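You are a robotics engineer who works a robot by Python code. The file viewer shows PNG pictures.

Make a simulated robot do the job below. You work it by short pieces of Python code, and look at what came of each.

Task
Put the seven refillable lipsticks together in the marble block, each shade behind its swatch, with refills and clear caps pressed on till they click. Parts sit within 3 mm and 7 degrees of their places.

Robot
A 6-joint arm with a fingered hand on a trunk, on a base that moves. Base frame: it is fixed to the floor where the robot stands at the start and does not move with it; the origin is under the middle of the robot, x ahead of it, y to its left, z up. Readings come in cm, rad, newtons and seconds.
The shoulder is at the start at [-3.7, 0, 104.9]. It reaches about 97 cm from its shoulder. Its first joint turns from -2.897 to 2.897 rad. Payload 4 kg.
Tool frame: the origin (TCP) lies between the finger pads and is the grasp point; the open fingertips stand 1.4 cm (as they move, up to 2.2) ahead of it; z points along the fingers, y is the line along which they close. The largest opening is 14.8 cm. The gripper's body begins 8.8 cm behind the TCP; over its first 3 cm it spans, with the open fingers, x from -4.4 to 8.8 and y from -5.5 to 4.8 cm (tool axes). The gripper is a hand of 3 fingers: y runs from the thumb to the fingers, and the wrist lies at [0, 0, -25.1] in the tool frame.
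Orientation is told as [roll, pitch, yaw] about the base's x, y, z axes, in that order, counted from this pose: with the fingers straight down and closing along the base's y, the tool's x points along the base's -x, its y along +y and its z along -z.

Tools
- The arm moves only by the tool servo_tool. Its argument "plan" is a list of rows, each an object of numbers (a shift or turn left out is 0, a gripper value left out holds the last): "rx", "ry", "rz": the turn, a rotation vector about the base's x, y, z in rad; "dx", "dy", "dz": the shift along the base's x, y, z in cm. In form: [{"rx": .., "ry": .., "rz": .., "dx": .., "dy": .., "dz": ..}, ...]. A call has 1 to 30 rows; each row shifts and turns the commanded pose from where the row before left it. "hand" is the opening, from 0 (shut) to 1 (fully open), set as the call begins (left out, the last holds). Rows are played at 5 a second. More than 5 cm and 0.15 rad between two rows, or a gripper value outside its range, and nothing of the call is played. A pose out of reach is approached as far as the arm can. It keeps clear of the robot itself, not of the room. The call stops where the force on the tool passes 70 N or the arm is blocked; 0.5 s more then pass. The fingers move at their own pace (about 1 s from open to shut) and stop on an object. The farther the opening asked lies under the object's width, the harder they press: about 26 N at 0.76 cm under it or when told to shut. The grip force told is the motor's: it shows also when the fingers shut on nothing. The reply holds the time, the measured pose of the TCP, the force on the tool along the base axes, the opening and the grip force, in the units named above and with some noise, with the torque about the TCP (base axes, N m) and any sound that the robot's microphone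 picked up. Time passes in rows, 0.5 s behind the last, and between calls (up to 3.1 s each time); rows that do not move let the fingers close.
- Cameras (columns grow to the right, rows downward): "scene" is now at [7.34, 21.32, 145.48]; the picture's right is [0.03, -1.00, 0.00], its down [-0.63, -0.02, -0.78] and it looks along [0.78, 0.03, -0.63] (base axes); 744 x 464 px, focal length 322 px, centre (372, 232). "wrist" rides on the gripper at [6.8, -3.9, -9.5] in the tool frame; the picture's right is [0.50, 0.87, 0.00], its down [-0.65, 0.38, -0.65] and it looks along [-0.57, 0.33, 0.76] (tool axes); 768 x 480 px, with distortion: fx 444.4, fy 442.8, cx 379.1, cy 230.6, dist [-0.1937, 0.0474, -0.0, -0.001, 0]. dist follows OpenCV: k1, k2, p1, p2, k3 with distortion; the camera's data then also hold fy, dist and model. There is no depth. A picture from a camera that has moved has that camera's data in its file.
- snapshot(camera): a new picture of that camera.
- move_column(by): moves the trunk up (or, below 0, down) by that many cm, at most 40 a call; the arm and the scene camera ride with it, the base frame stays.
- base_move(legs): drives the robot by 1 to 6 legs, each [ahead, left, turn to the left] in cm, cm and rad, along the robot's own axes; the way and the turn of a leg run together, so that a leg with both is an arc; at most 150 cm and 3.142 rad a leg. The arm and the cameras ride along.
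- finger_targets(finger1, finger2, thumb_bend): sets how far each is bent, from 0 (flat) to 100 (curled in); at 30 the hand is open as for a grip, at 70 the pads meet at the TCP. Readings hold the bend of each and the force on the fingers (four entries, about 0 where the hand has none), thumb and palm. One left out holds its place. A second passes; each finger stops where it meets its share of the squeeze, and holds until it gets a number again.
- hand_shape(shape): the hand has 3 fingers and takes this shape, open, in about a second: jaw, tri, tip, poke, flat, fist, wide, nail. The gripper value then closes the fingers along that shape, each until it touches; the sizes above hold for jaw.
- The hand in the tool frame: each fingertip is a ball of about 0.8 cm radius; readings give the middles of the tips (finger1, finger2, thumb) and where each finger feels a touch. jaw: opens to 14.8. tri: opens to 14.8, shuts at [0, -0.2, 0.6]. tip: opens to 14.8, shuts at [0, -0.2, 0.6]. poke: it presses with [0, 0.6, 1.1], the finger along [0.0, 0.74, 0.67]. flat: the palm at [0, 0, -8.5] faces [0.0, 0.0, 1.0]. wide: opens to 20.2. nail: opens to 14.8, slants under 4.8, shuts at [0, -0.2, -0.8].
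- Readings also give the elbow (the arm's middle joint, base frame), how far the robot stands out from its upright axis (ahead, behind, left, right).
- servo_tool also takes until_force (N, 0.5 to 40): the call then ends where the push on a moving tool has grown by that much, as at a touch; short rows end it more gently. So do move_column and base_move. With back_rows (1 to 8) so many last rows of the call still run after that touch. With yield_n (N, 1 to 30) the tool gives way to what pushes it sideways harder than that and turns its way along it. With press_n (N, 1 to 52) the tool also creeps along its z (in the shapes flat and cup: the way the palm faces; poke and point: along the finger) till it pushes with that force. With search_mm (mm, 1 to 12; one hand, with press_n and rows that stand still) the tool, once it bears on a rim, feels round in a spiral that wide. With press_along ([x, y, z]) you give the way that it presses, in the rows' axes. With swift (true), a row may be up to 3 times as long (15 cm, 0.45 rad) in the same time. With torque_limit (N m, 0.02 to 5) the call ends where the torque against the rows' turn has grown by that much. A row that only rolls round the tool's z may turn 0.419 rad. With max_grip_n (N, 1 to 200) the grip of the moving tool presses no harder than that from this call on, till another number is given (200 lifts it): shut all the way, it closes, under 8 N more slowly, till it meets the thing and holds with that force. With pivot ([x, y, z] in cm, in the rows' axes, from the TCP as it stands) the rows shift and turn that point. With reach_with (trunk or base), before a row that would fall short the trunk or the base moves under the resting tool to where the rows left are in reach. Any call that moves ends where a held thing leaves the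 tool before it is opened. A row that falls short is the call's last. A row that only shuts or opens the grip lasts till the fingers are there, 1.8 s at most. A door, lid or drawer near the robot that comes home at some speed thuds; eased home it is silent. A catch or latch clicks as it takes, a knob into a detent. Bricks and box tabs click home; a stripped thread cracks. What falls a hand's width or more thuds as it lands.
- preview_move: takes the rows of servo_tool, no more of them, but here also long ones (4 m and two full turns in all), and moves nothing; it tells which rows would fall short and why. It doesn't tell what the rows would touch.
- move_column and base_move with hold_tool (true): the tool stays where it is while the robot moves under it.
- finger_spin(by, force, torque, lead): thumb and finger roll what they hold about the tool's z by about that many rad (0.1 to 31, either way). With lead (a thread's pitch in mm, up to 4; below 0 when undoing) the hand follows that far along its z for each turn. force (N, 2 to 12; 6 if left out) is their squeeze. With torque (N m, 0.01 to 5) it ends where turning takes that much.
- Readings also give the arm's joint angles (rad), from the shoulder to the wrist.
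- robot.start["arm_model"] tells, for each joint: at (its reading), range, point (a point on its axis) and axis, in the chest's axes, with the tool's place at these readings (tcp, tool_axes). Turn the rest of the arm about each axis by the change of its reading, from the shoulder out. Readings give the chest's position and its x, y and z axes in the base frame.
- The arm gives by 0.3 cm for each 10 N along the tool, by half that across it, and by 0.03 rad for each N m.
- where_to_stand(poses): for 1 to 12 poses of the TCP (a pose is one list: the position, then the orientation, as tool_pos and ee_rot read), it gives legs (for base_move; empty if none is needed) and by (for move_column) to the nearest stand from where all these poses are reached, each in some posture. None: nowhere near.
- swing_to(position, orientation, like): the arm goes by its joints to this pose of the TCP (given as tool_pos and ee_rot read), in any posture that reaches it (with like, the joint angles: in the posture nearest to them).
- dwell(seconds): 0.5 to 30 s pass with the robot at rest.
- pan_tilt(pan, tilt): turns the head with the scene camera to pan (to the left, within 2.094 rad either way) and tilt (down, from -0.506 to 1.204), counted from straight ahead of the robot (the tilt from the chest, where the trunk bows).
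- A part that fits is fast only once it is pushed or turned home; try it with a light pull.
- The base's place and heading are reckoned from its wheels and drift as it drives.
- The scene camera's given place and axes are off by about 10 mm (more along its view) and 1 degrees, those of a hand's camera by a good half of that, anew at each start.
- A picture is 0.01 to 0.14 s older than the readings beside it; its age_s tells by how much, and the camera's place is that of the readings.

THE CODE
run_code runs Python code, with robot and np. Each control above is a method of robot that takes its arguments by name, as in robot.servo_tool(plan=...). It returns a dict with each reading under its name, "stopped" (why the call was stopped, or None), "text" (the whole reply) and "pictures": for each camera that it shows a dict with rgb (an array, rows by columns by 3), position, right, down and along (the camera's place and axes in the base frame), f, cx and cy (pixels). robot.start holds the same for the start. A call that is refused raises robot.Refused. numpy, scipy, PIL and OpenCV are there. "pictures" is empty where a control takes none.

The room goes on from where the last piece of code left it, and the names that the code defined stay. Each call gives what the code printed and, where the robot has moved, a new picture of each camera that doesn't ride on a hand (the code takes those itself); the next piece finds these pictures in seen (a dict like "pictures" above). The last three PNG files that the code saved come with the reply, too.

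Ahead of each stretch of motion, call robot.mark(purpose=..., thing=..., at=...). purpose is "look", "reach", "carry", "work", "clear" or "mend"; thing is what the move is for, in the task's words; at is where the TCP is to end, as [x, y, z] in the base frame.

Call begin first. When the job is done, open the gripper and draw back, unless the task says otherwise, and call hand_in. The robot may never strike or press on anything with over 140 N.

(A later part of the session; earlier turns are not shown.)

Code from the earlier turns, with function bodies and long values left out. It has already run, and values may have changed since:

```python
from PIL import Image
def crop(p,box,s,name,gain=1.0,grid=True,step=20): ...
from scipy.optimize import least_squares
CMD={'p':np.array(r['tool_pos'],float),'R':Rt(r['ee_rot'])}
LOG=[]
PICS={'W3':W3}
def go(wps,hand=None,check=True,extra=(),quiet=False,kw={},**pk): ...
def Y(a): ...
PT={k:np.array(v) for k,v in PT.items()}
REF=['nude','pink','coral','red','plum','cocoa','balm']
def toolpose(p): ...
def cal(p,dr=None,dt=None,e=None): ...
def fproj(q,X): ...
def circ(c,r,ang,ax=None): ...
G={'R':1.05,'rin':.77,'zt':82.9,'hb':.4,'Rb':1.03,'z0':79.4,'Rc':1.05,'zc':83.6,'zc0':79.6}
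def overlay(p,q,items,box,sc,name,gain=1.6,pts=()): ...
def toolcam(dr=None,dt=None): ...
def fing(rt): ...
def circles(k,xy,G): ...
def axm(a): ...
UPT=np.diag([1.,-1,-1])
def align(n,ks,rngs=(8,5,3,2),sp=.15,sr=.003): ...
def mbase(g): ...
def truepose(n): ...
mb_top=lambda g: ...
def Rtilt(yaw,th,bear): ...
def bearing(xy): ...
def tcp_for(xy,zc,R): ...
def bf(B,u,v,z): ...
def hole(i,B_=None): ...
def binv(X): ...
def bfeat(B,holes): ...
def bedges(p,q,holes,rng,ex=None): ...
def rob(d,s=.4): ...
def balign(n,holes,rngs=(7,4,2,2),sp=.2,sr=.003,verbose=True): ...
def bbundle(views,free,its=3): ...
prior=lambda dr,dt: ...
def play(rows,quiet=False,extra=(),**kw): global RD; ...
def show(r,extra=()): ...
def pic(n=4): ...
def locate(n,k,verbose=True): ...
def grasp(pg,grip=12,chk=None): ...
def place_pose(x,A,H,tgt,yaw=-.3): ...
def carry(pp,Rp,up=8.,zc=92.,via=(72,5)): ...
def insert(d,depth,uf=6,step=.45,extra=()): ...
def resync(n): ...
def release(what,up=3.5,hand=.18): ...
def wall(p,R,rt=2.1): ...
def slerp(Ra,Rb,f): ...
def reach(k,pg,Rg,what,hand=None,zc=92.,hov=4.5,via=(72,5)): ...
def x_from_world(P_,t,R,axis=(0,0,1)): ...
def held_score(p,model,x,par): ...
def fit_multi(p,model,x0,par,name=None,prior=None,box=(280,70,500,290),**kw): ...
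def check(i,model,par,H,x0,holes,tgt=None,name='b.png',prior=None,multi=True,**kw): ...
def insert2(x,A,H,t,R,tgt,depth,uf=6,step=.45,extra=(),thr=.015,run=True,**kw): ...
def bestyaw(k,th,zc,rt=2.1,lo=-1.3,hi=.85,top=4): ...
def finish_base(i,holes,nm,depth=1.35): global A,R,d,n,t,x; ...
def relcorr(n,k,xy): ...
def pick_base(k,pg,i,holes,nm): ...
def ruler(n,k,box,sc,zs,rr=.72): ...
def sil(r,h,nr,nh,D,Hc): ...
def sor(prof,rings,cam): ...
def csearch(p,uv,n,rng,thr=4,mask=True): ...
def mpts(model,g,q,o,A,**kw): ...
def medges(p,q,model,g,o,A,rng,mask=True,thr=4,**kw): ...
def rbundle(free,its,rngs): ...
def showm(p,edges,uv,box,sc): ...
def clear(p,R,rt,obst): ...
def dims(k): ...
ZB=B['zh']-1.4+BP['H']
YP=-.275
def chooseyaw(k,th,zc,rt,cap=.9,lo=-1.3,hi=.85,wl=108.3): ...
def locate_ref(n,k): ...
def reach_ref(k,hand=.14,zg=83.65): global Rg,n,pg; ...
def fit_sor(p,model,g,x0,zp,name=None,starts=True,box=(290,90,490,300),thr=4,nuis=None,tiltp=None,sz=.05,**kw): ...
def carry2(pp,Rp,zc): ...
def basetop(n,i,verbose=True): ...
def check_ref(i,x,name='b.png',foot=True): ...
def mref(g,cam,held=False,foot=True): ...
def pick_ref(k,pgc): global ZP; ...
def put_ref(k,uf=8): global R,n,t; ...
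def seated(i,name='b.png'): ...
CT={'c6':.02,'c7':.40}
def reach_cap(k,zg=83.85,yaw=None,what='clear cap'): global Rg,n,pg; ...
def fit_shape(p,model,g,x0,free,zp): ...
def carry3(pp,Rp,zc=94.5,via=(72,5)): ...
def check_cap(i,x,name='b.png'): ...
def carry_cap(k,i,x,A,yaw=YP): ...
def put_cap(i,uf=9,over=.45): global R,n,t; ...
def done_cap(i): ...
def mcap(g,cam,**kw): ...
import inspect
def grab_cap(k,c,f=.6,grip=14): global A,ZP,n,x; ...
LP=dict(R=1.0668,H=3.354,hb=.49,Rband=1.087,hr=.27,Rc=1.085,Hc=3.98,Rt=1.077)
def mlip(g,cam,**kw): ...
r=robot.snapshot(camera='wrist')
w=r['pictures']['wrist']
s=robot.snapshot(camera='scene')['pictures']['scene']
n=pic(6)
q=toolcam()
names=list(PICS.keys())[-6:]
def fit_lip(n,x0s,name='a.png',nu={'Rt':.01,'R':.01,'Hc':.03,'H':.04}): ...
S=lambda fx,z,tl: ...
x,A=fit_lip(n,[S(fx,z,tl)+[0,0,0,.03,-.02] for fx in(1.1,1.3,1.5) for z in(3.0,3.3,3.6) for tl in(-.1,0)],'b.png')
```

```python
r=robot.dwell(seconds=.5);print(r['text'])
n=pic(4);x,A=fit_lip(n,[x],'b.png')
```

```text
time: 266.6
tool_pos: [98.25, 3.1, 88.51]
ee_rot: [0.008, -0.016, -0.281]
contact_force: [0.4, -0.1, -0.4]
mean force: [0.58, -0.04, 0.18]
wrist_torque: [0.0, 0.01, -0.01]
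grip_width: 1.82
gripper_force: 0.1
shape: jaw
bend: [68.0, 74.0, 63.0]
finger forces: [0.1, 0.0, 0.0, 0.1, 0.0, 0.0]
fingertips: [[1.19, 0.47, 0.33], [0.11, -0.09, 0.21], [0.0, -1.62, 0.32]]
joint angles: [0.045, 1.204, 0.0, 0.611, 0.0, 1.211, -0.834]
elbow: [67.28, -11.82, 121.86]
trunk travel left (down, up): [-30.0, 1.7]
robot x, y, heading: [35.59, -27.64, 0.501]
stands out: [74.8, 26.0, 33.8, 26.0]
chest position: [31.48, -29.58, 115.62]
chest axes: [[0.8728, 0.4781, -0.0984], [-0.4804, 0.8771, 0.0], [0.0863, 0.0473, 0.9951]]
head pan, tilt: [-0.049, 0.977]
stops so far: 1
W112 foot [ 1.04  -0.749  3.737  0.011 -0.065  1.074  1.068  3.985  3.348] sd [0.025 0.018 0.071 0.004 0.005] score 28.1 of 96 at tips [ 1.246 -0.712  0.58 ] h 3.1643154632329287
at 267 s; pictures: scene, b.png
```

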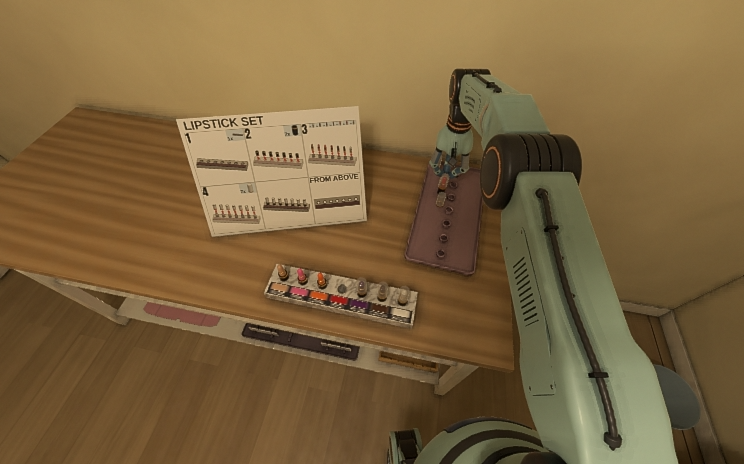

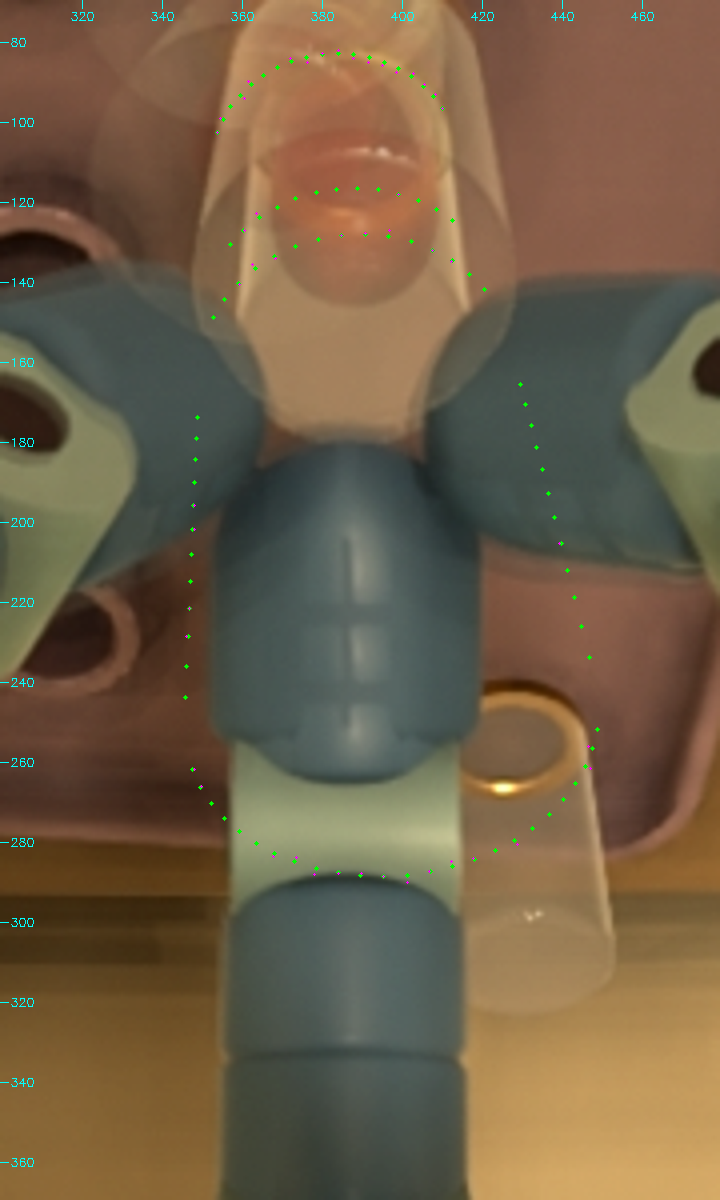

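```python
r=robot.dwell(seconds=2.0);print(r['text'])
n=pic(4);crop(PICS[n],(0,0,768,480),1.6,'a.png',1.4,step=40)
s=robot.snapshot(camera='scene')['pictures']['scene'];crop(s,(390,130,510,290),6,'b.png',1.5)
```

```text
time: 269.0
tool_pos: [98.25, 3.1, 88.5]
ee_rot: [0.008, -0.016, -0.281]
contact_force: [-0.2, -0.8, 0.7]
mean force: [0.05, 0.1, 0.06]
wrist_torque: [0.02, 0.0, 0.0]
grip_width: 0.01
gripper_force: 12.4
shape: jaw
bend: [70.0, 71.0, 70.0]
finger forces: [0.0, 0.1, 0.0, 0.1, 0.0, 0.0]
fingertips: [[0.77, 0.12, 0.58], [-0.52, 0.27, 0.63], [-0.03, -0.69, 0.57]]
joint angles: [0.045, 1.204, 0.0, 0.611, 0.0, 1.211, -0.834]
elbow: [67.66, -11.7, 121.44]
trunk travel left (down, up): [-30.0, 1.7]
robot x, y, heading: [35.59, -27.64, 0.501]
stands out: [74.8, 26.0, 33.8, 26.0]
chest position: [31.48, -29.58, 115.62]
chest axes: [[0.8728, 0.4781, -0.0985], [-0.4804, 0.8771, 0.0], [0.0864, 0.0473, 0.9951]]
head pan, tilt: [-0.049, 0.977]
stops so far: 1
at 269 s; pictures: scene, a.png, b.png
```

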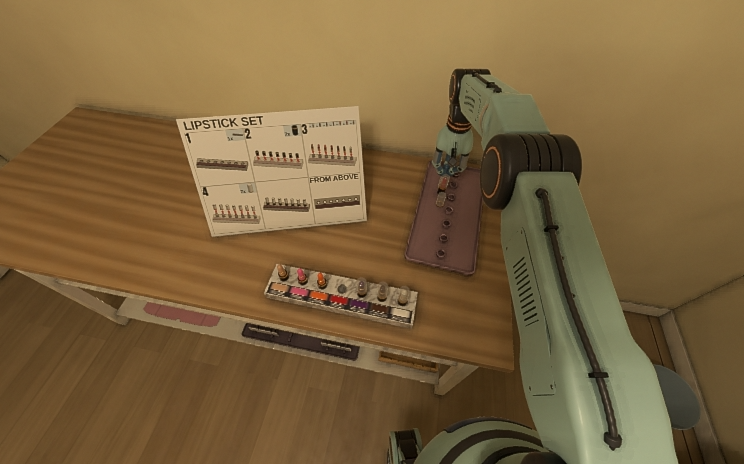

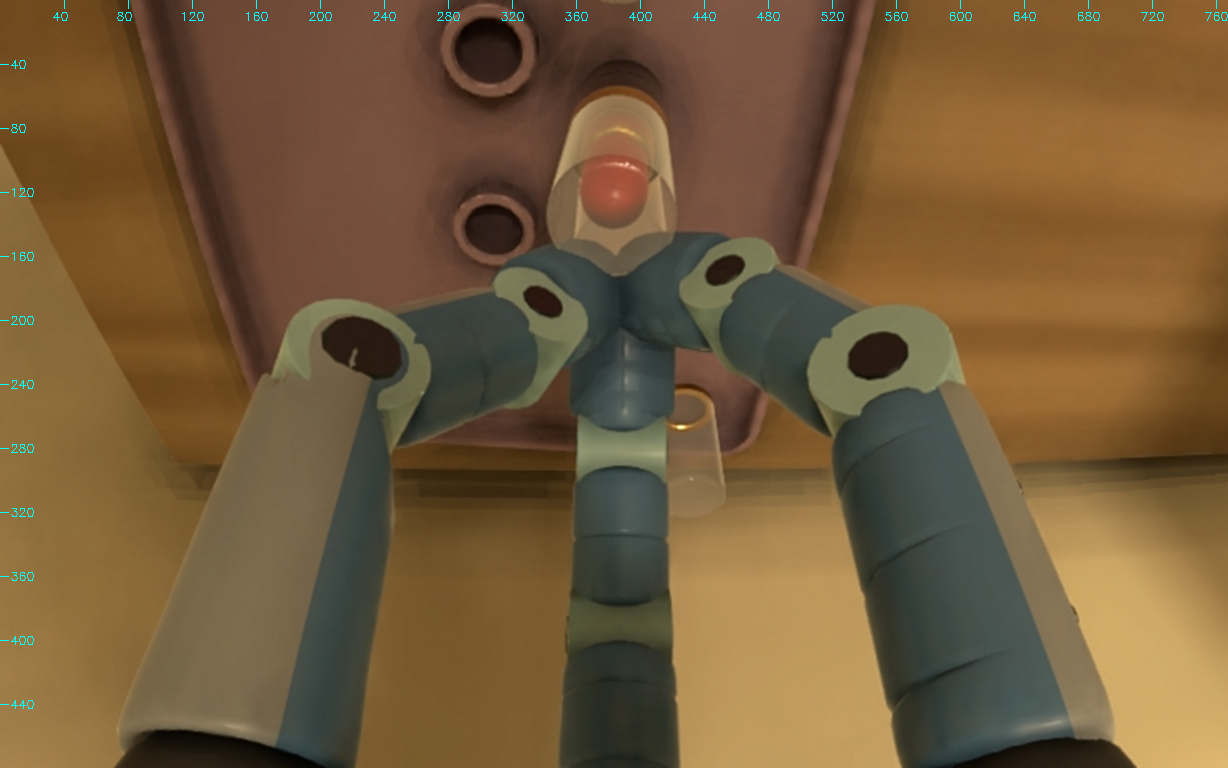

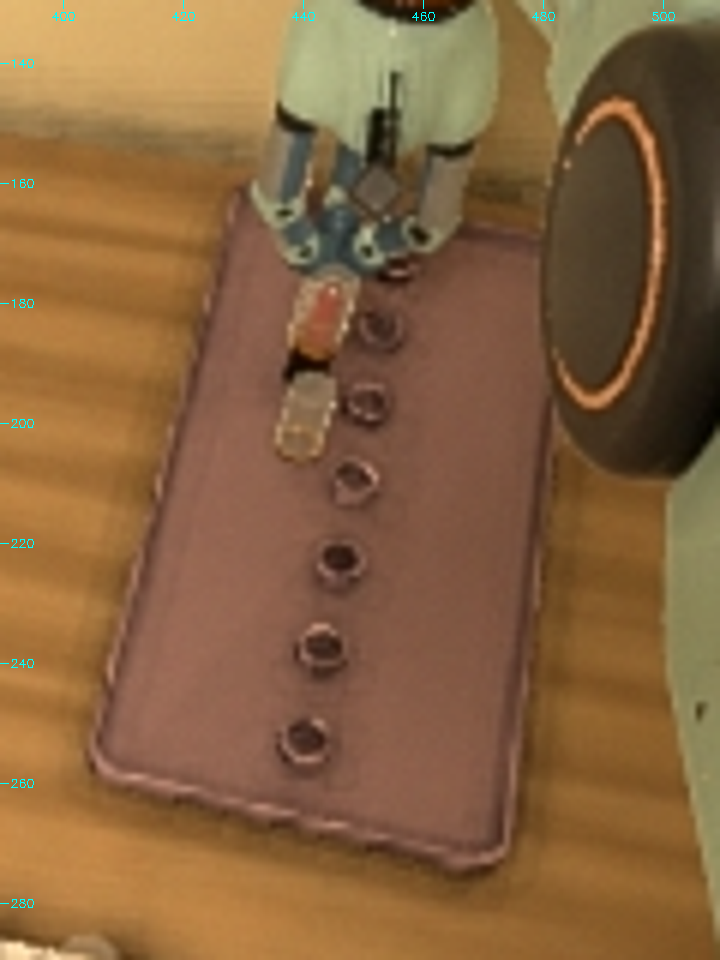

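```python
x0=x_from_world(np.r_[95.9,2.75,G['z0']],CMD['p'],CMD['R']);print(x0)
x,A=fit_lip(n,[x0+np.r_[a*.866+b*.5,-a*.5+b*.866,0,0,0] for a in(-.3,0,.3) for b in(-.15,.15)],None)
print('axis',CMD['R']@A[:,2],'foot',CMD['p']+CMD['R']@x[:3])
q=toolcam();i,e,nn,uv=medges(PICS[n],q,mlip,LP,x[:3],A,2,mask=False,thr=2)
Image.fromarray(showm(PICS[n],e,uv,(310,0,470,220),5)).save('a.png')
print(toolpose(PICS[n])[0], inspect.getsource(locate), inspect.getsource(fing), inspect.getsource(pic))
```

```text
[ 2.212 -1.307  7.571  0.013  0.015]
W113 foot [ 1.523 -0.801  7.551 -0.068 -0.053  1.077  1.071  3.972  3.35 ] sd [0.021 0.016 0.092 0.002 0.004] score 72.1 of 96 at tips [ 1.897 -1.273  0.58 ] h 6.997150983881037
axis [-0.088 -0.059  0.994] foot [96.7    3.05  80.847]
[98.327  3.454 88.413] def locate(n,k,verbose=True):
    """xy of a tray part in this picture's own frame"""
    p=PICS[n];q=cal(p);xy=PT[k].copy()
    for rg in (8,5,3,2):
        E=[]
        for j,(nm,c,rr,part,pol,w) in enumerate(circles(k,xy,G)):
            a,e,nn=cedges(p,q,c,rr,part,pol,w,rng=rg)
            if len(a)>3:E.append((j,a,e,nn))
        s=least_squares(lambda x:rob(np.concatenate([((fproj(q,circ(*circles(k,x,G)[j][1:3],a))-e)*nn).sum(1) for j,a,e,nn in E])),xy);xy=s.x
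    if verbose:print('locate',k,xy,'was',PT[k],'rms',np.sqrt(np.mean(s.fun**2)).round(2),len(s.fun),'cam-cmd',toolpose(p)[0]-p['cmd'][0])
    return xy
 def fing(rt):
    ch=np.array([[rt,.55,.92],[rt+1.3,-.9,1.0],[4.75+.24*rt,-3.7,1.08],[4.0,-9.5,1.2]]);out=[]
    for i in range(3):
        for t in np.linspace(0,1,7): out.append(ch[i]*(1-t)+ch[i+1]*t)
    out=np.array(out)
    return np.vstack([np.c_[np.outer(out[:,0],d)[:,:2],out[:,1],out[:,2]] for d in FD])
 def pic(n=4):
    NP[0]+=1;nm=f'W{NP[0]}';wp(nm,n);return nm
at 269 s; pictures: a.png
```

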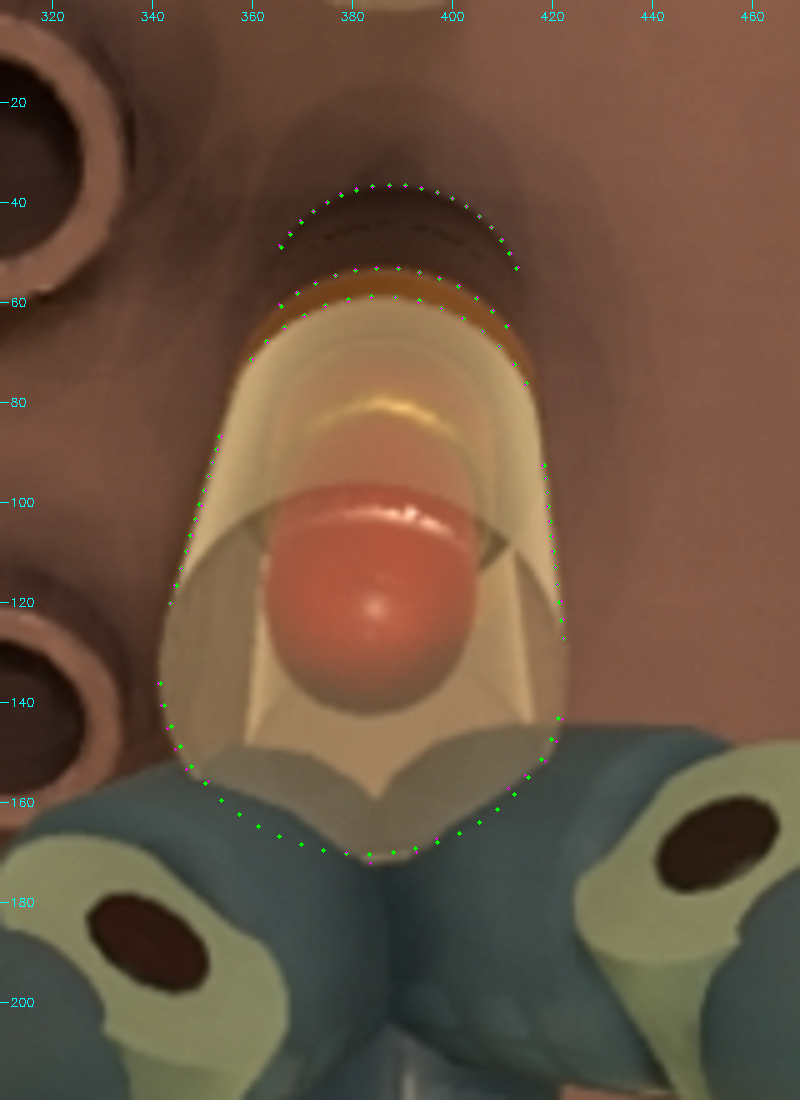

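```python
PL=np.array([96.7,3.05]);Rg=Y(YP)
robot.mark(purpose='mend',thing='red lipstick that fell to the tray',at=[96.7,3.05,87.4])
u=np.array([.83,.56])
rows=[dict(dx=float(u[0]*a),dy=float(u[1]*a),dz=b) for a,b in[(.15,.03),(.22,.08),(.22,.15),(.2,.3),(.1,.6),(0,1.0),(0,.8)]]
print(robot.preview_move(plan=rows)['text'])
r=play(rows)
n=pic(4);crop(PICS[n],(0,0,768,480),1.6,'a.png',1.4,step=40)
x0=x_from_world(np.r_[PL,G['z0']],CMD['p'],CMD['R']);print(x0)
x,A=fit_lip(n,[x0+np.r_[a*.866+b*.5,-a*.5+b*.866,0,0,0] for a in(-.3,0,.3) for b in(-.15,.15)],None)
print('axis',CMD['R']@A[:,2],'foot',CMD['p']+CMD['R']@x[:3])
```

```text
every row is in reach
fingertips at the last pose, as now bent (base frame): [[98.4, 4.1, 90.8], [99.5, 3.9, 90.8], [98.8, 3.1, 90.8]]
time:270.8 | tool_pos:[99.09, 3.72, 91.31] | ee_rot:[0.008, -0.016, -0.281] | contact_force:[-1.0, 0.1, 0.0] | grip_width:0.01 | gripper_force:11.8
[ 2.143 -1.521 10.53   0.013  0.015]
W114 foot [ 2.166 -1.464 10.424  0.012  0.018  1.073  1.065  3.986  3.344] sd [0.018 0.013 0.118 0.003 0.005] score 78.5 of 96 at tips [ 1.989 -1.349  0.58 ] h 9.846365836053929
axis [ 0.003 -0.002  1.   ] foot [96.692  3.109 80.916]
at 271 s; pictures: scene, a.png
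```

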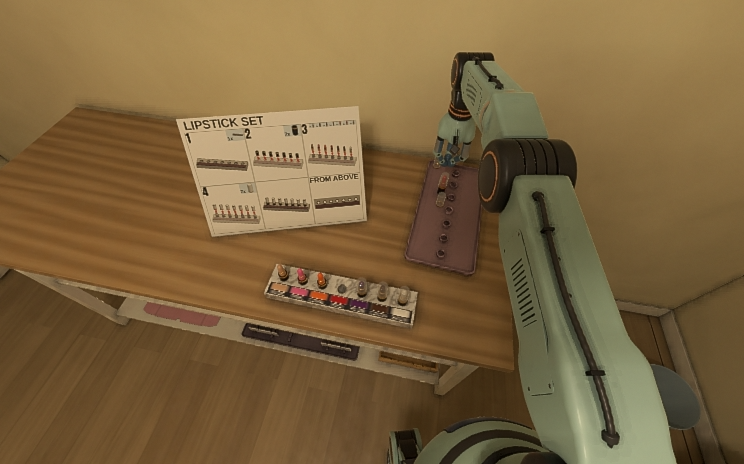

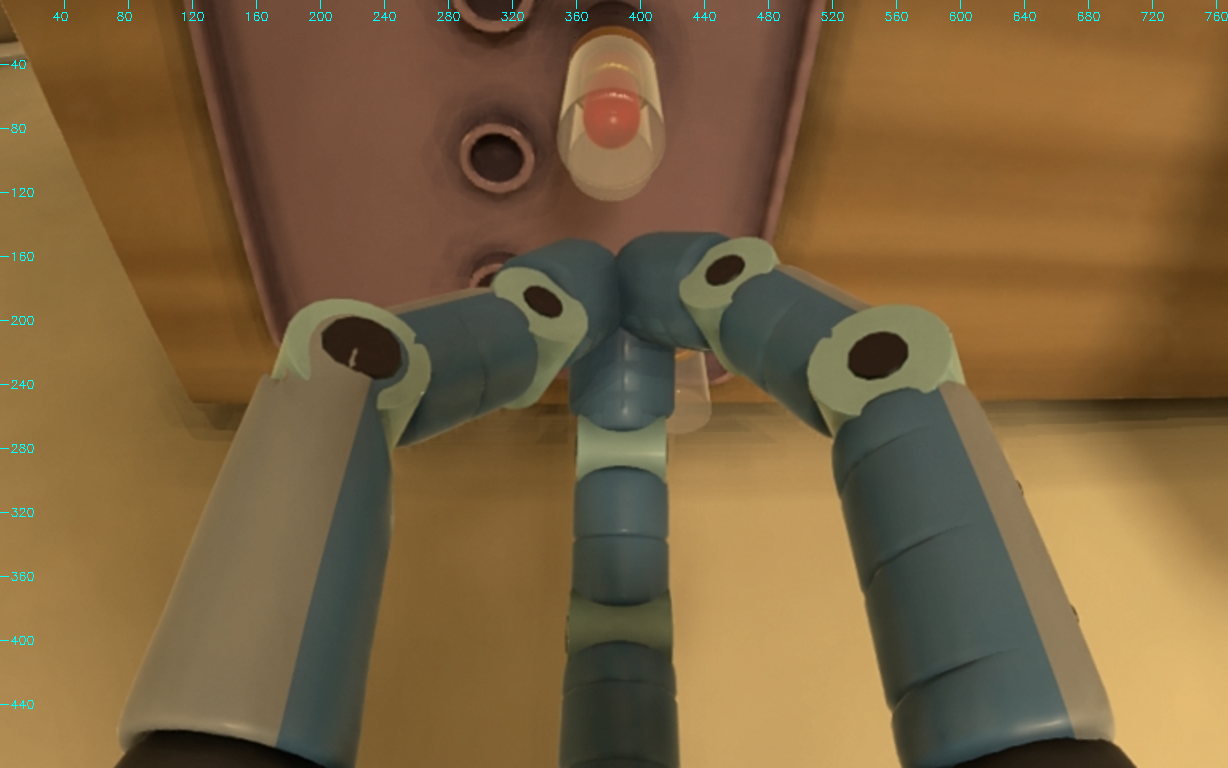

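```python
PL=np.array([96.69,3.11]);Rg=Y(YP);GC=np.array([.06,.02,0])
pg=np.r_[PL,87.6]-Rg@GC
robot.mark(purpose='mend',thing='red lipstick that fell to the tray',at=list(map(float,pg)))
r=go([(pg+[0,0,3.2],Rg),(pg+[0,0,2.6],None)],hand=.22,vmax=1.2,acc=.6,vend=.4,extra=('fingertips',))
n=pic(4)
x0=x_from_world(np.r_[PL,G['z0']],CMD['p'],CMD['R']);print(x0)
x,A=fit_lip(n,[x0+np.r_[a*.866+b*.5,-a*.5+b*.866,0,0,0] for a in(-.2,0,.2) for b in(-.15,.15)],None)
print('axis',CMD['R']@A[:,2],'foot',CMD['p']+CMD['R']@x[:3])
q=toolcam();i,e,nn,uv=medges(PICS[n],q,mlip,LP,x[:3],A,2,mask=False,thr=2)
Image.fromarray(showm(PICS[n],e,uv,(270,0,510,270),4)).save('a.png')
ob={j:(hole(j)[:2],1.085,88.7) for j in(3,5)}
for rt in(2.1,2.3,2.45,2.6):print(rt,clear(np.r_[hole(4)[:2],88.15],Y(YP),rt,ob))
```

```text
time:272.0 | tool_pos:[96.68, 3.04, 90.15] | ee_rot:[-0.001, -0.007, -0.28] | contact_force:[0.2, 0.0, 0.0] | grip_width:3.37 | gripper_force:0.1 | fingertips:[[2.08, 1.21, 0.58], [-2.1, 1.21, 0.62], [-0.08, -2.36, 0.63]]
[ 0.06  0.02  9.39 -0.    0.  ]
W115 foot [ 0.195 -0.099  9.195 -0.001  0.003  1.071  1.063  3.991  3.334] sd [0.027 0.018 0.098 0.003 0.005] score 92.7 of 96 at tips [ 0.169 -0.107  0.58 ] h 8.614818030152929
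axis [ 0.003 -0.002  1.   ] foot [96.528  3.032 81.005]
2.1 (0.49, 3)
2.3 (0.44, 5)
2.45 (0.41, 5)
2.6 (0.39, 5)
at 272 s; pictures: scene, a.png
```

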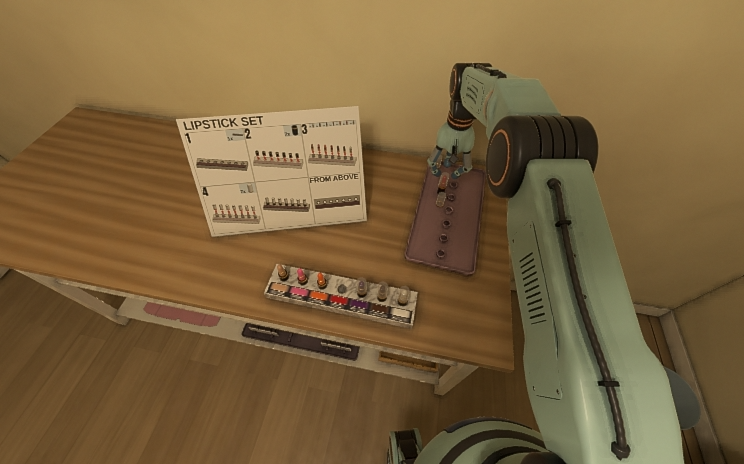

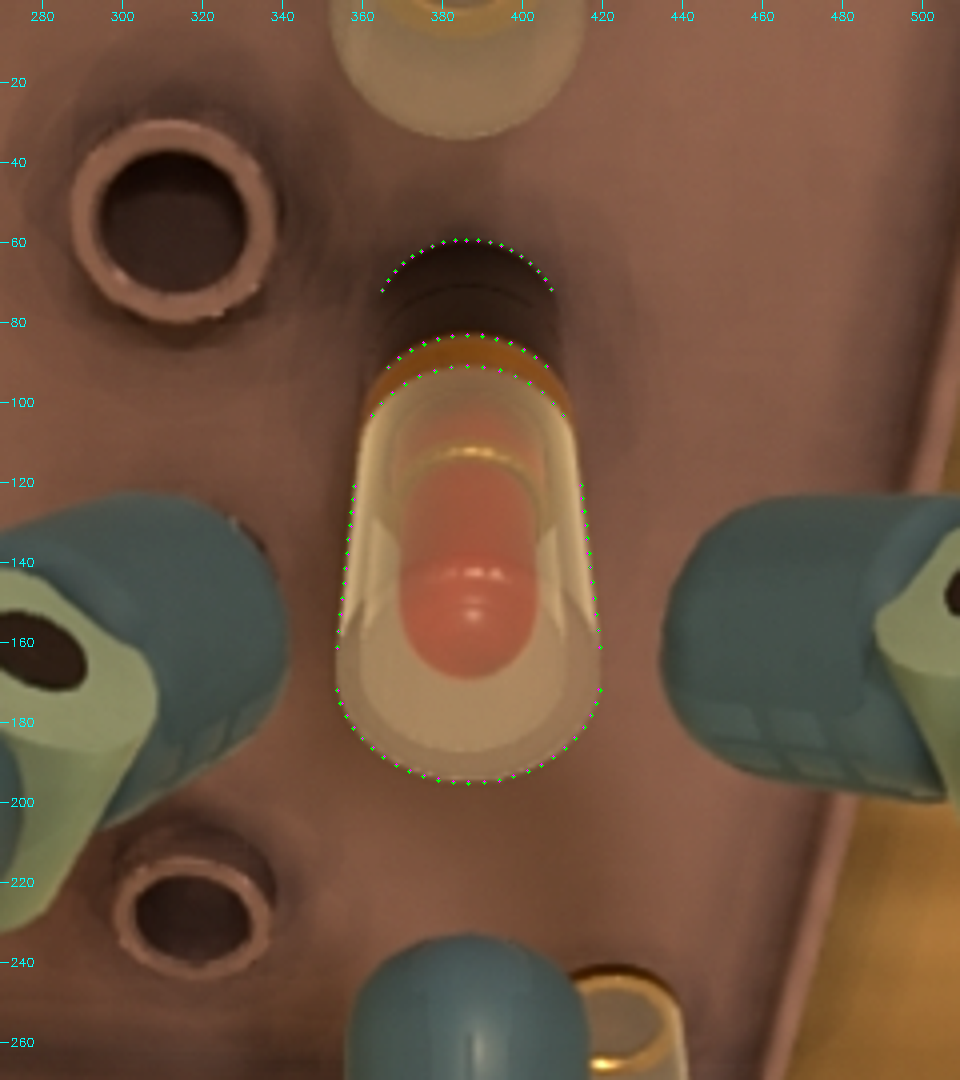

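```python
pg=np.r_[CMD['p'][:2],87.68]+Rg@np.array([.06,-.09,0])
r=go([(pg,None)],vmax=1.5,acc=.7,vend=.3,quiet=True);assert not r['stopped'],r['text']
r=play([dict(dz=0)],hand=0.0,max_grip_n=14,extra=('finger forces','fingertips'))
n=pic(4)
x0=np.array([.1,0,6.8,0,0])
x,A=fit_lip(n,[x0+np.r_[a*.866+b*.5,-a*.5+b*.866,0,0,0] for a in(-.2,0,.2) for b in(-.15,.15)],None)
print('axis',CMD['R']@A[:,2],'foot',CMD['p']+CMD['R']@x[:3])
q=toolcam();i,e,nn,uv=medges(PICS[n],q,mlip,LP,x[:3],A,2,mask=False,thr=2)
Image.fromarray(showm(PICS[n],e,uv,(270,0,510,270),4)).save('a.png')
```

```text
time:274.4 | tool_pos:[96.71, 2.82, 87.8] | ee_rot:[-0.001, -0.007, -0.28] | contact_force:[-1.0, 0.1, -0.8] | grip_width:1.75 | gripper_force:9.4 | finger forces:[9.2, 9.3, 0.0, 0.2, 9.4, 0.0] | fingertips:[[1.34, 0.83, 0.48], [-1.37, 0.73, 0.51], [-0.04, -1.5, 0.43]]
   >> mean force: [0.09, 0.01, -0.15]
   >> touch: [[0.93, 0.47, 0.6], [-1.06, 0.57, 0.51], [0.02, -0.95, 0.49]]
W116 foot [ 0.104 -0.017  6.656 -0.001  0.004  1.074  1.061  3.987  3.324] sd [0.027 0.018 0.081 0.004 0.006] score 72.4 of 96 at tips [ 0.082 -0.024  0.58 ] h 6.0764554211439314
axis [ 0.003 -0.002  1.   ] foot [96.555  3.016 81.024]
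at 274 s; pictures: scene, a.png
```

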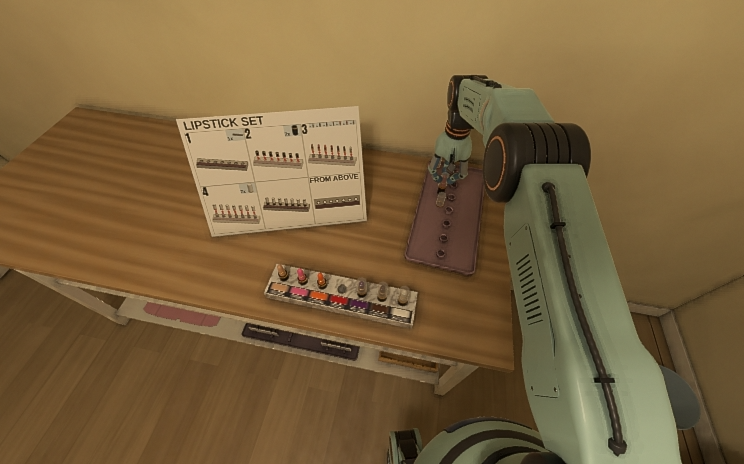

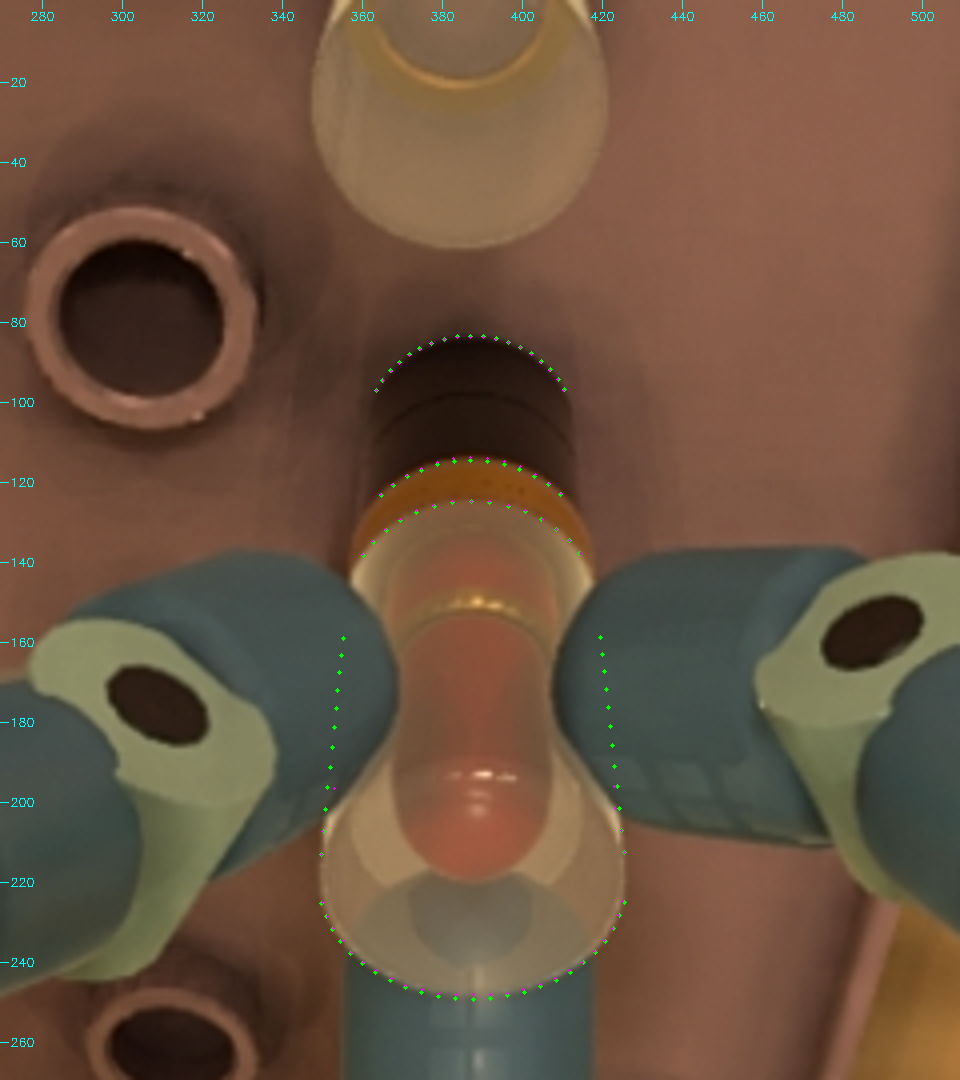

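```python
def fixz(x,z):
    x=np.array(x,float);c0=toolcam()['position'];k=(z-c0[2])/(x[2]-c0[2]);x[:3]=c0+(x[:3]-c0)*k;return x
xl=fixz(x,6.76);print(xl)
pp,Rp=place_pose(xl,A,0,hole(4)+[0,0,1.0],YP)
robot.mark(purpose='mend',thing='red lipstick back into the hole behind its swatch',at=list(map(float,pp-[0,0,2.4])))
p0=CMD['p'].copy()
r=go([(p0+[-.35,-.08,8.2],None),(np.r_[72,5,97.5],slerp(CMD['R'],Rp,.6)),(np.r_[pp[:2],98.2],Rp),(pp,None)],vend=.5,blend=2.4,extra=('finger forces',))
n=pic(6);balign(n,[4]);t,R=truepose(n)
x,A=fit_lip(n,[x+np.r_[a*.866+b*.5,-a*.5+b*.866,0,0,0] for a in(-.15,0,.15) for b in(-.15,.15)],None)
q=toolcam();i,e,nn,uv=medges(PICS[n],q,mlip,LP,x[:3],A,2,mask=False,thr=2)
Image.fromarray(showm(PICS[n],e,uv,(270,0,510,270),4)).save('a.png')
for xx in(x,fixz(x,6.76)):print('target-foot',hole(4)-(t+R@xx[:3]),'axis',R@A[:,2])
```

```text
[ 0.063  0.008  6.76  -0.001  0.004]
time:278.5 | tool_pos:[55.78, 13.14, 90.52] | ee_rot:[-0.006, 0.0, -0.279] | contact_force:[-0.2, 0.2, 0.1] | grip_width:1.8 | gripper_force:9.3 | finger forces:[8.4, 8.9, 0.0, 0.0, 8.7, 0.1]
   >> touch: [[0.9, 0.51, 0.38], [-1.0, 0.63, 0.52], [0.0, -1.05, 0.44]]
align W117 [0.0628, -0.246, 0.0322, -0.0008, -0.0002, 0.0007] n 182 rms 0.35 sd [0.021 0.011 0.012]
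W117 foot [ 0.218  0.009  6.572 -0.01   0.011  1.071  1.063  3.994  3.329] sd [0.027 0.019 0.083 0.004 0.006] score 66.3 of 96 at tips [ 0.155 -0.048  0.58 ] h 5.992532159332612
target-foot [ 0.152 -0.006 -1.17 ] axis [ 0.01  -0.008  1.   ]
target-foot [ 0.069 -0.029 -0.982] axis [ 0.01  -0.008  1.   ]
at 279 s; pictures: scene, a.png
```

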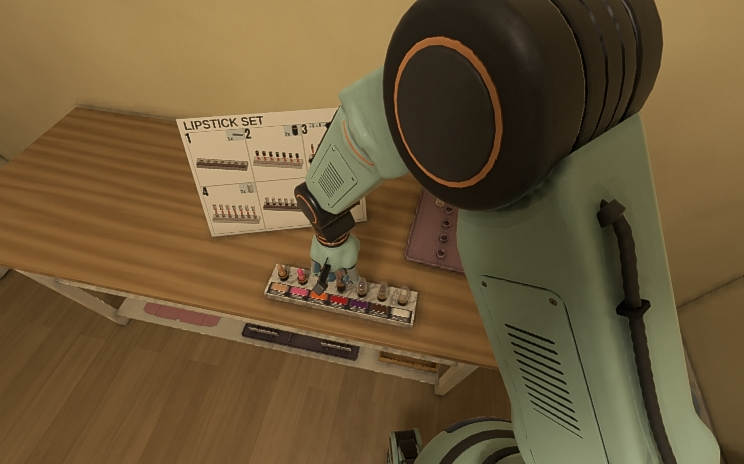

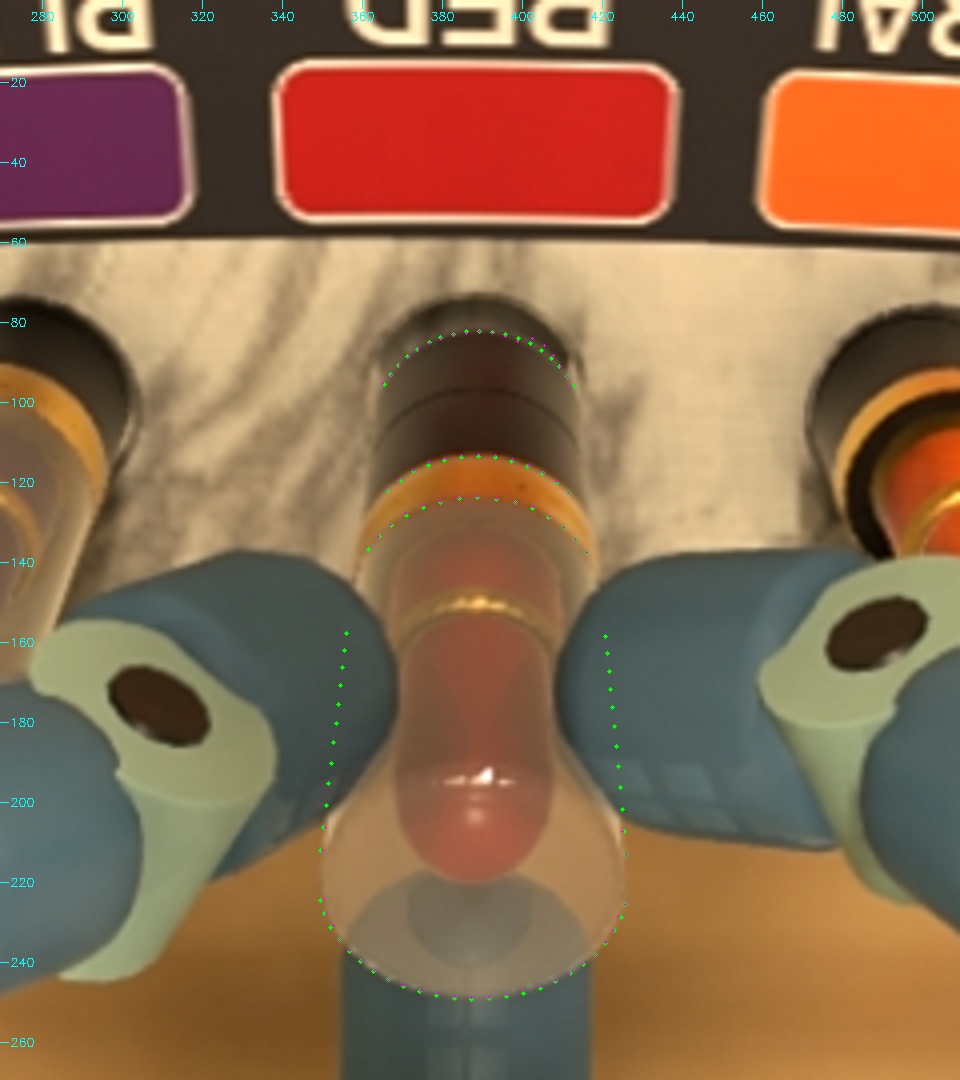

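```python
xl=fixz(x,6.73);resync(n)
r=insert2(xl,A,0,t,R,hole(4),1.55,uf=5,step=.4,extra=('finger forces',))
n=pic();balign(n,[]);t,R=truepose(n);print('depth',hole(4)[2]-(t+R@xl[:3])[2],'true-cmd',t-CMD['p'])
crop(PICS[n],(230,20,550,280),3.5,'b.png',1.3)
```

```text
corr [ 0.082 -0.025 -1.012] [0. 0. 0.]
time:280.8 | tool_pos:[55.77, 13.03, 88.3] | ee_rot:[-0.006, 0.0, -0.279] | contact_force:[-0.7, 0.5, 1.7] | grip_width:1.79 | gripper_force:12.6 | finger forces:[11.0, 10.9, 0.1, 0.0, 11.2, 0.0]
   >> touch: [[0.91, 0.46, 0.47], [-0.87, 0.58, 0.52], [-0.04, -0.97, 0.46]]
   >> stopped in row 7: the force on the tool changed by as much as was asked; the commanded pose now lies on the row's line, as far along as the tool got
align W118 [-0.0009, -0.0911, 0.0812, 0.0007, 0.0004, 0.0009] n 151 rms 0.24 sd [0.015 0.009 0.011]
depth 1.2117912101309969 true-cmd [-0.065 -0.039 -0.038]
at 281 s; pictures: scene, b.png
```

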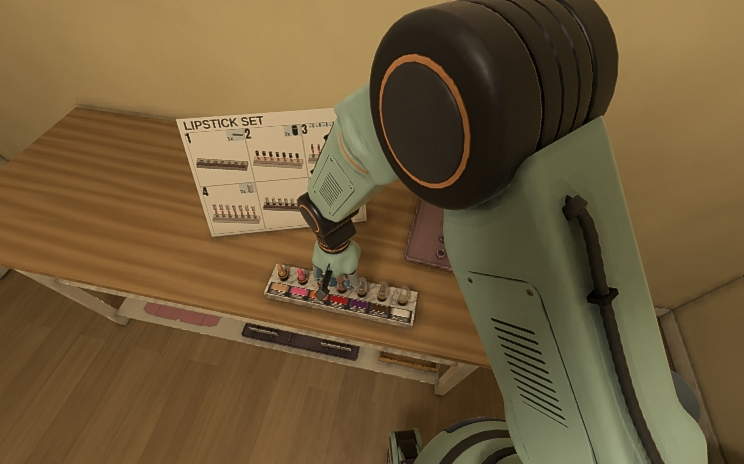

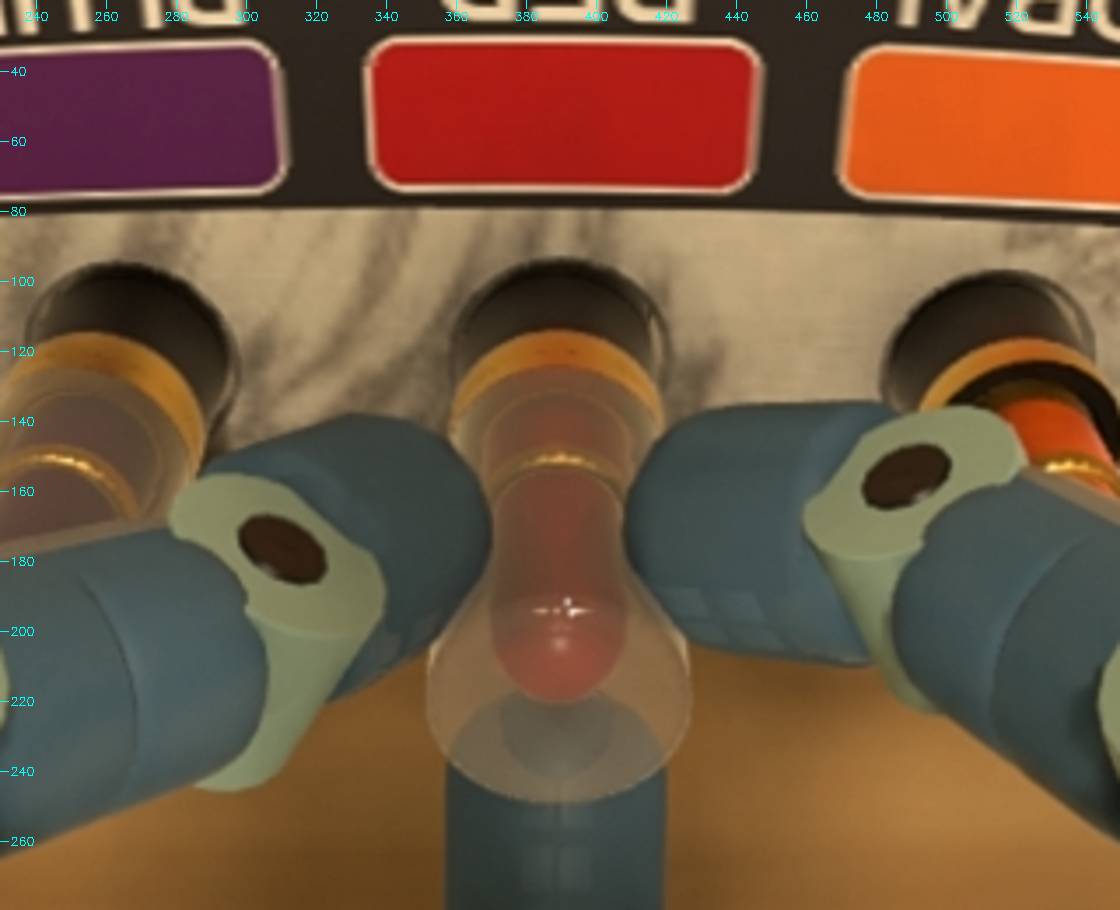

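```python
def done_cap(i,hand=.225):
    global n
    r=release(f'capped {REF[i-1]} lipstick',up=3.0,hand=hand)
    n=pic();balign(n,[]);resync(n);crop(PICS[n],(230,20,550,240),3.5,'b.png',1.3)
    t,R=truepose(n);x0=x_from_world(np.r_[hole(i)[:2],ZB-LP['H']],t,R)
    xx,AA=fit_lip(n,[x0],None);print('foot-hole',(t+R@xx[:3])-np.r_[hole(i)[:2],ZB-LP['H']],'axis',R@AA[:,2])
    return r['grip_width']>3.0
resync(n);print(done_cap(4))
# where c4 and c6 now stand, from the pictures taken at the tray
for nm in['W115','W116']:
    p=PICS[nm];q=cal(p)
    print(nm,toolpose(p)[0]-p['cmd'][0])
PT0={k:PT[k].copy() for k in('c4','c6')}
```

```text
time:282.8 | tool_pos:[55.74, 13.21, 91.24] | ee_rot:[-0.006, 0.0, -0.279] | contact_force:[1.3, -0.1, 0.4] | grip_width:3.49 | gripper_force:0.1
align W119 [-0.1031, -0.1221, 0.0575, 0.0004, 0.001, 0.0026] n 168 rms 0.3 sd [0.024 0.012 0.012]
W119 foot [ 0.166  0.034  9.42  -0.009 -0.014  1.062  1.059  4.009  3.324] sd [0.029 0.023 0.108 0.004 0.006] score 70.5 of 96 at tips [ 0.286 -0.049  0.58 ] h 8.841199457740284
foot-hole [-0.06  -0.075  0.488] axis [-0.015 -0.002  1.   ]
True
W115 [ 0.156  0.001 -0.065]
W116 [-0.021  0.081 -0.064]
at 283 s; pictures: scene, b.png
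```

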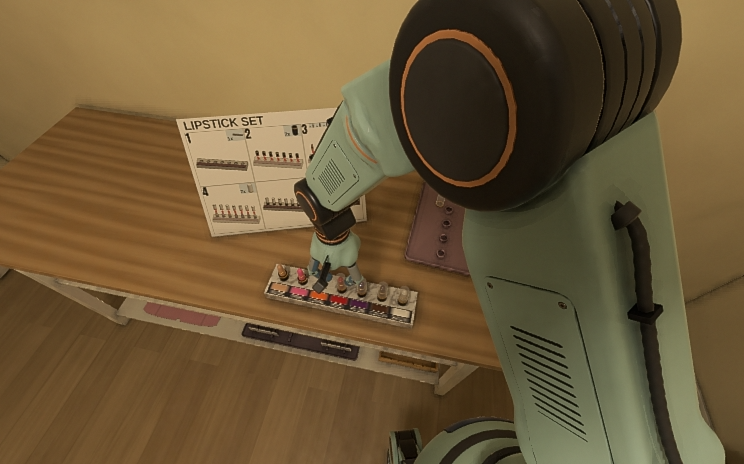

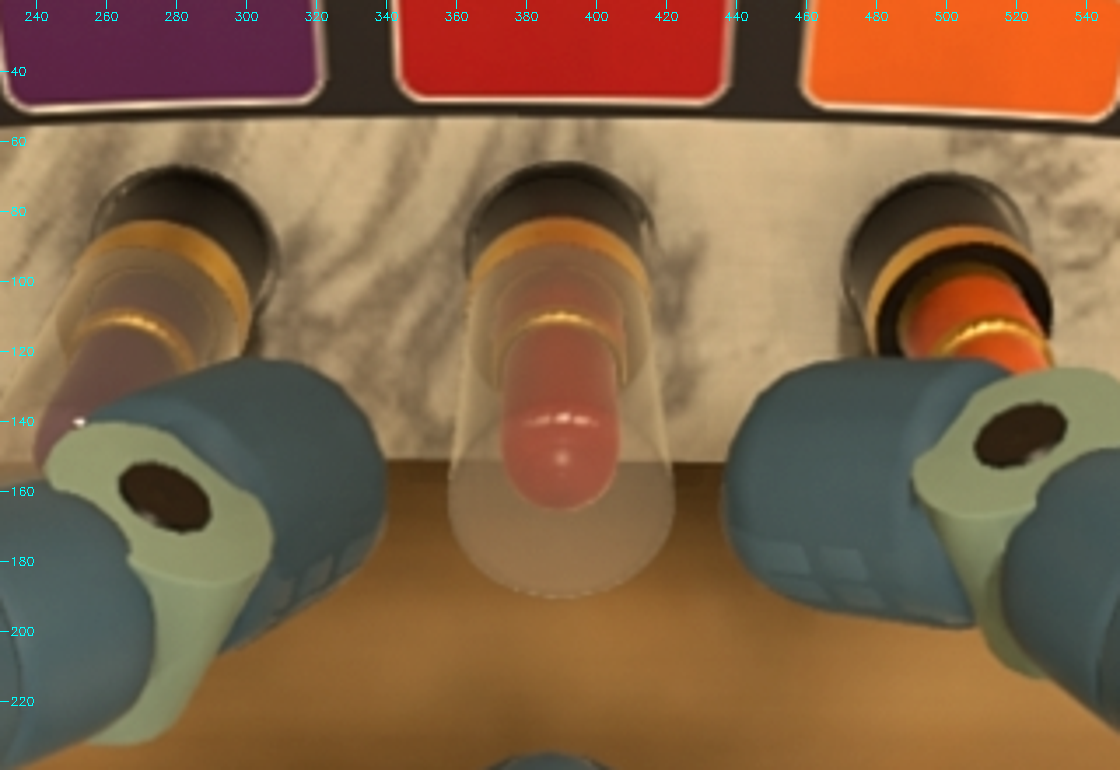

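```python
for i in(3,4,5):basetop(n,i)
def topfar(nm,uv):
    p=PICS[nm];q=cal(p)
    s=least_squares(lambda xy:(lambda U:np.array([U[:,0].min()/2+U[:,0].max()/2,U[:,1].max()])-uv)(fproj(q,circ(np.r_[xy,G['zc']],G['Rc'],np.linspace(0,6.283,400)))),[95,3.],diff_step=1e-4)
    return s.x
print('c4',topfar('W115',np.array([384,34.])),topfar('W116',np.array([384.5,61.3])),PT['c4'])
print('c6',topfar('W115',np.array([386,187.3])),PT['c6'])
```

```text
base top - hole [ 0.039 -0.029] 36 rms 0.25
base top - hole [ 0.071 -0.037] 27 rms 0.66
base top - hole [ 0.061 -0.014] 26 rms 0.64
c4 [92.478  1.824] [92.308  1.878] [93.87   2.211]
c6 [98.801  3.543] [98.258  3.345]
at 283 s; pictures: none, as the robot has not moved
```

```python
PT['c4']=np.array([92.35,1.86]);PT['c6']=np.array([98.7,3.53]);CT['c6']=.035
def reach_cap(k,zg=83.85,yaw=None,what='clear cap'):
    global pg,Rg,n
    th=CT.get(k,0);a=chooseyaw(k,th,zg,2.45) if yaw is None else yaw;Rg=Rtilt(a,th,bearing(PT[k]));pg=tcp_for(PT[k],zg,Rg)
    reach(k,pg,Rg,what,hand=None,zc=93,hov=4.0)
    n=pic();xy=locate(n,k)
    overlay(PICS[n],cal(PICS[n]),[(c[1],c[2]) for c in circles(k,xy,G)],np.array((0,0,768,480)),1.6,'a.png')
    return relcorr(n,k,xy)
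c=reach_cap('c4')
print(locate(n,'c6'))
```

```text
c4 yaw (-0.075, 0.91, 'c6')
time:285.9 | tool_pos:[92.34, 1.92, 88.45] | ee_rot:[-0.005, 0.001, -0.076] | contact_force:[0.5, 0.1, -0.4] | grip_width:3.49 | gripper_force:0.1 | joint angles:[0.023, 0.977, 0.0, 1.091, -0.002, 0.977, -1.014]
locate c4 [92.402  1.742] was [92.35  1.86] rms 0.15 36 cam-cmd [-0.064  0.063 -0.009]
relcorr [ 0.116 -0.181]
locate c6 [98.778  3.457] was [98.7   3.53] rms 0.12 27 cam-cmd [-0.064  0.063 -0.009]
[98.778  3.457]
at 286 s; pictures: scene, a.png
```

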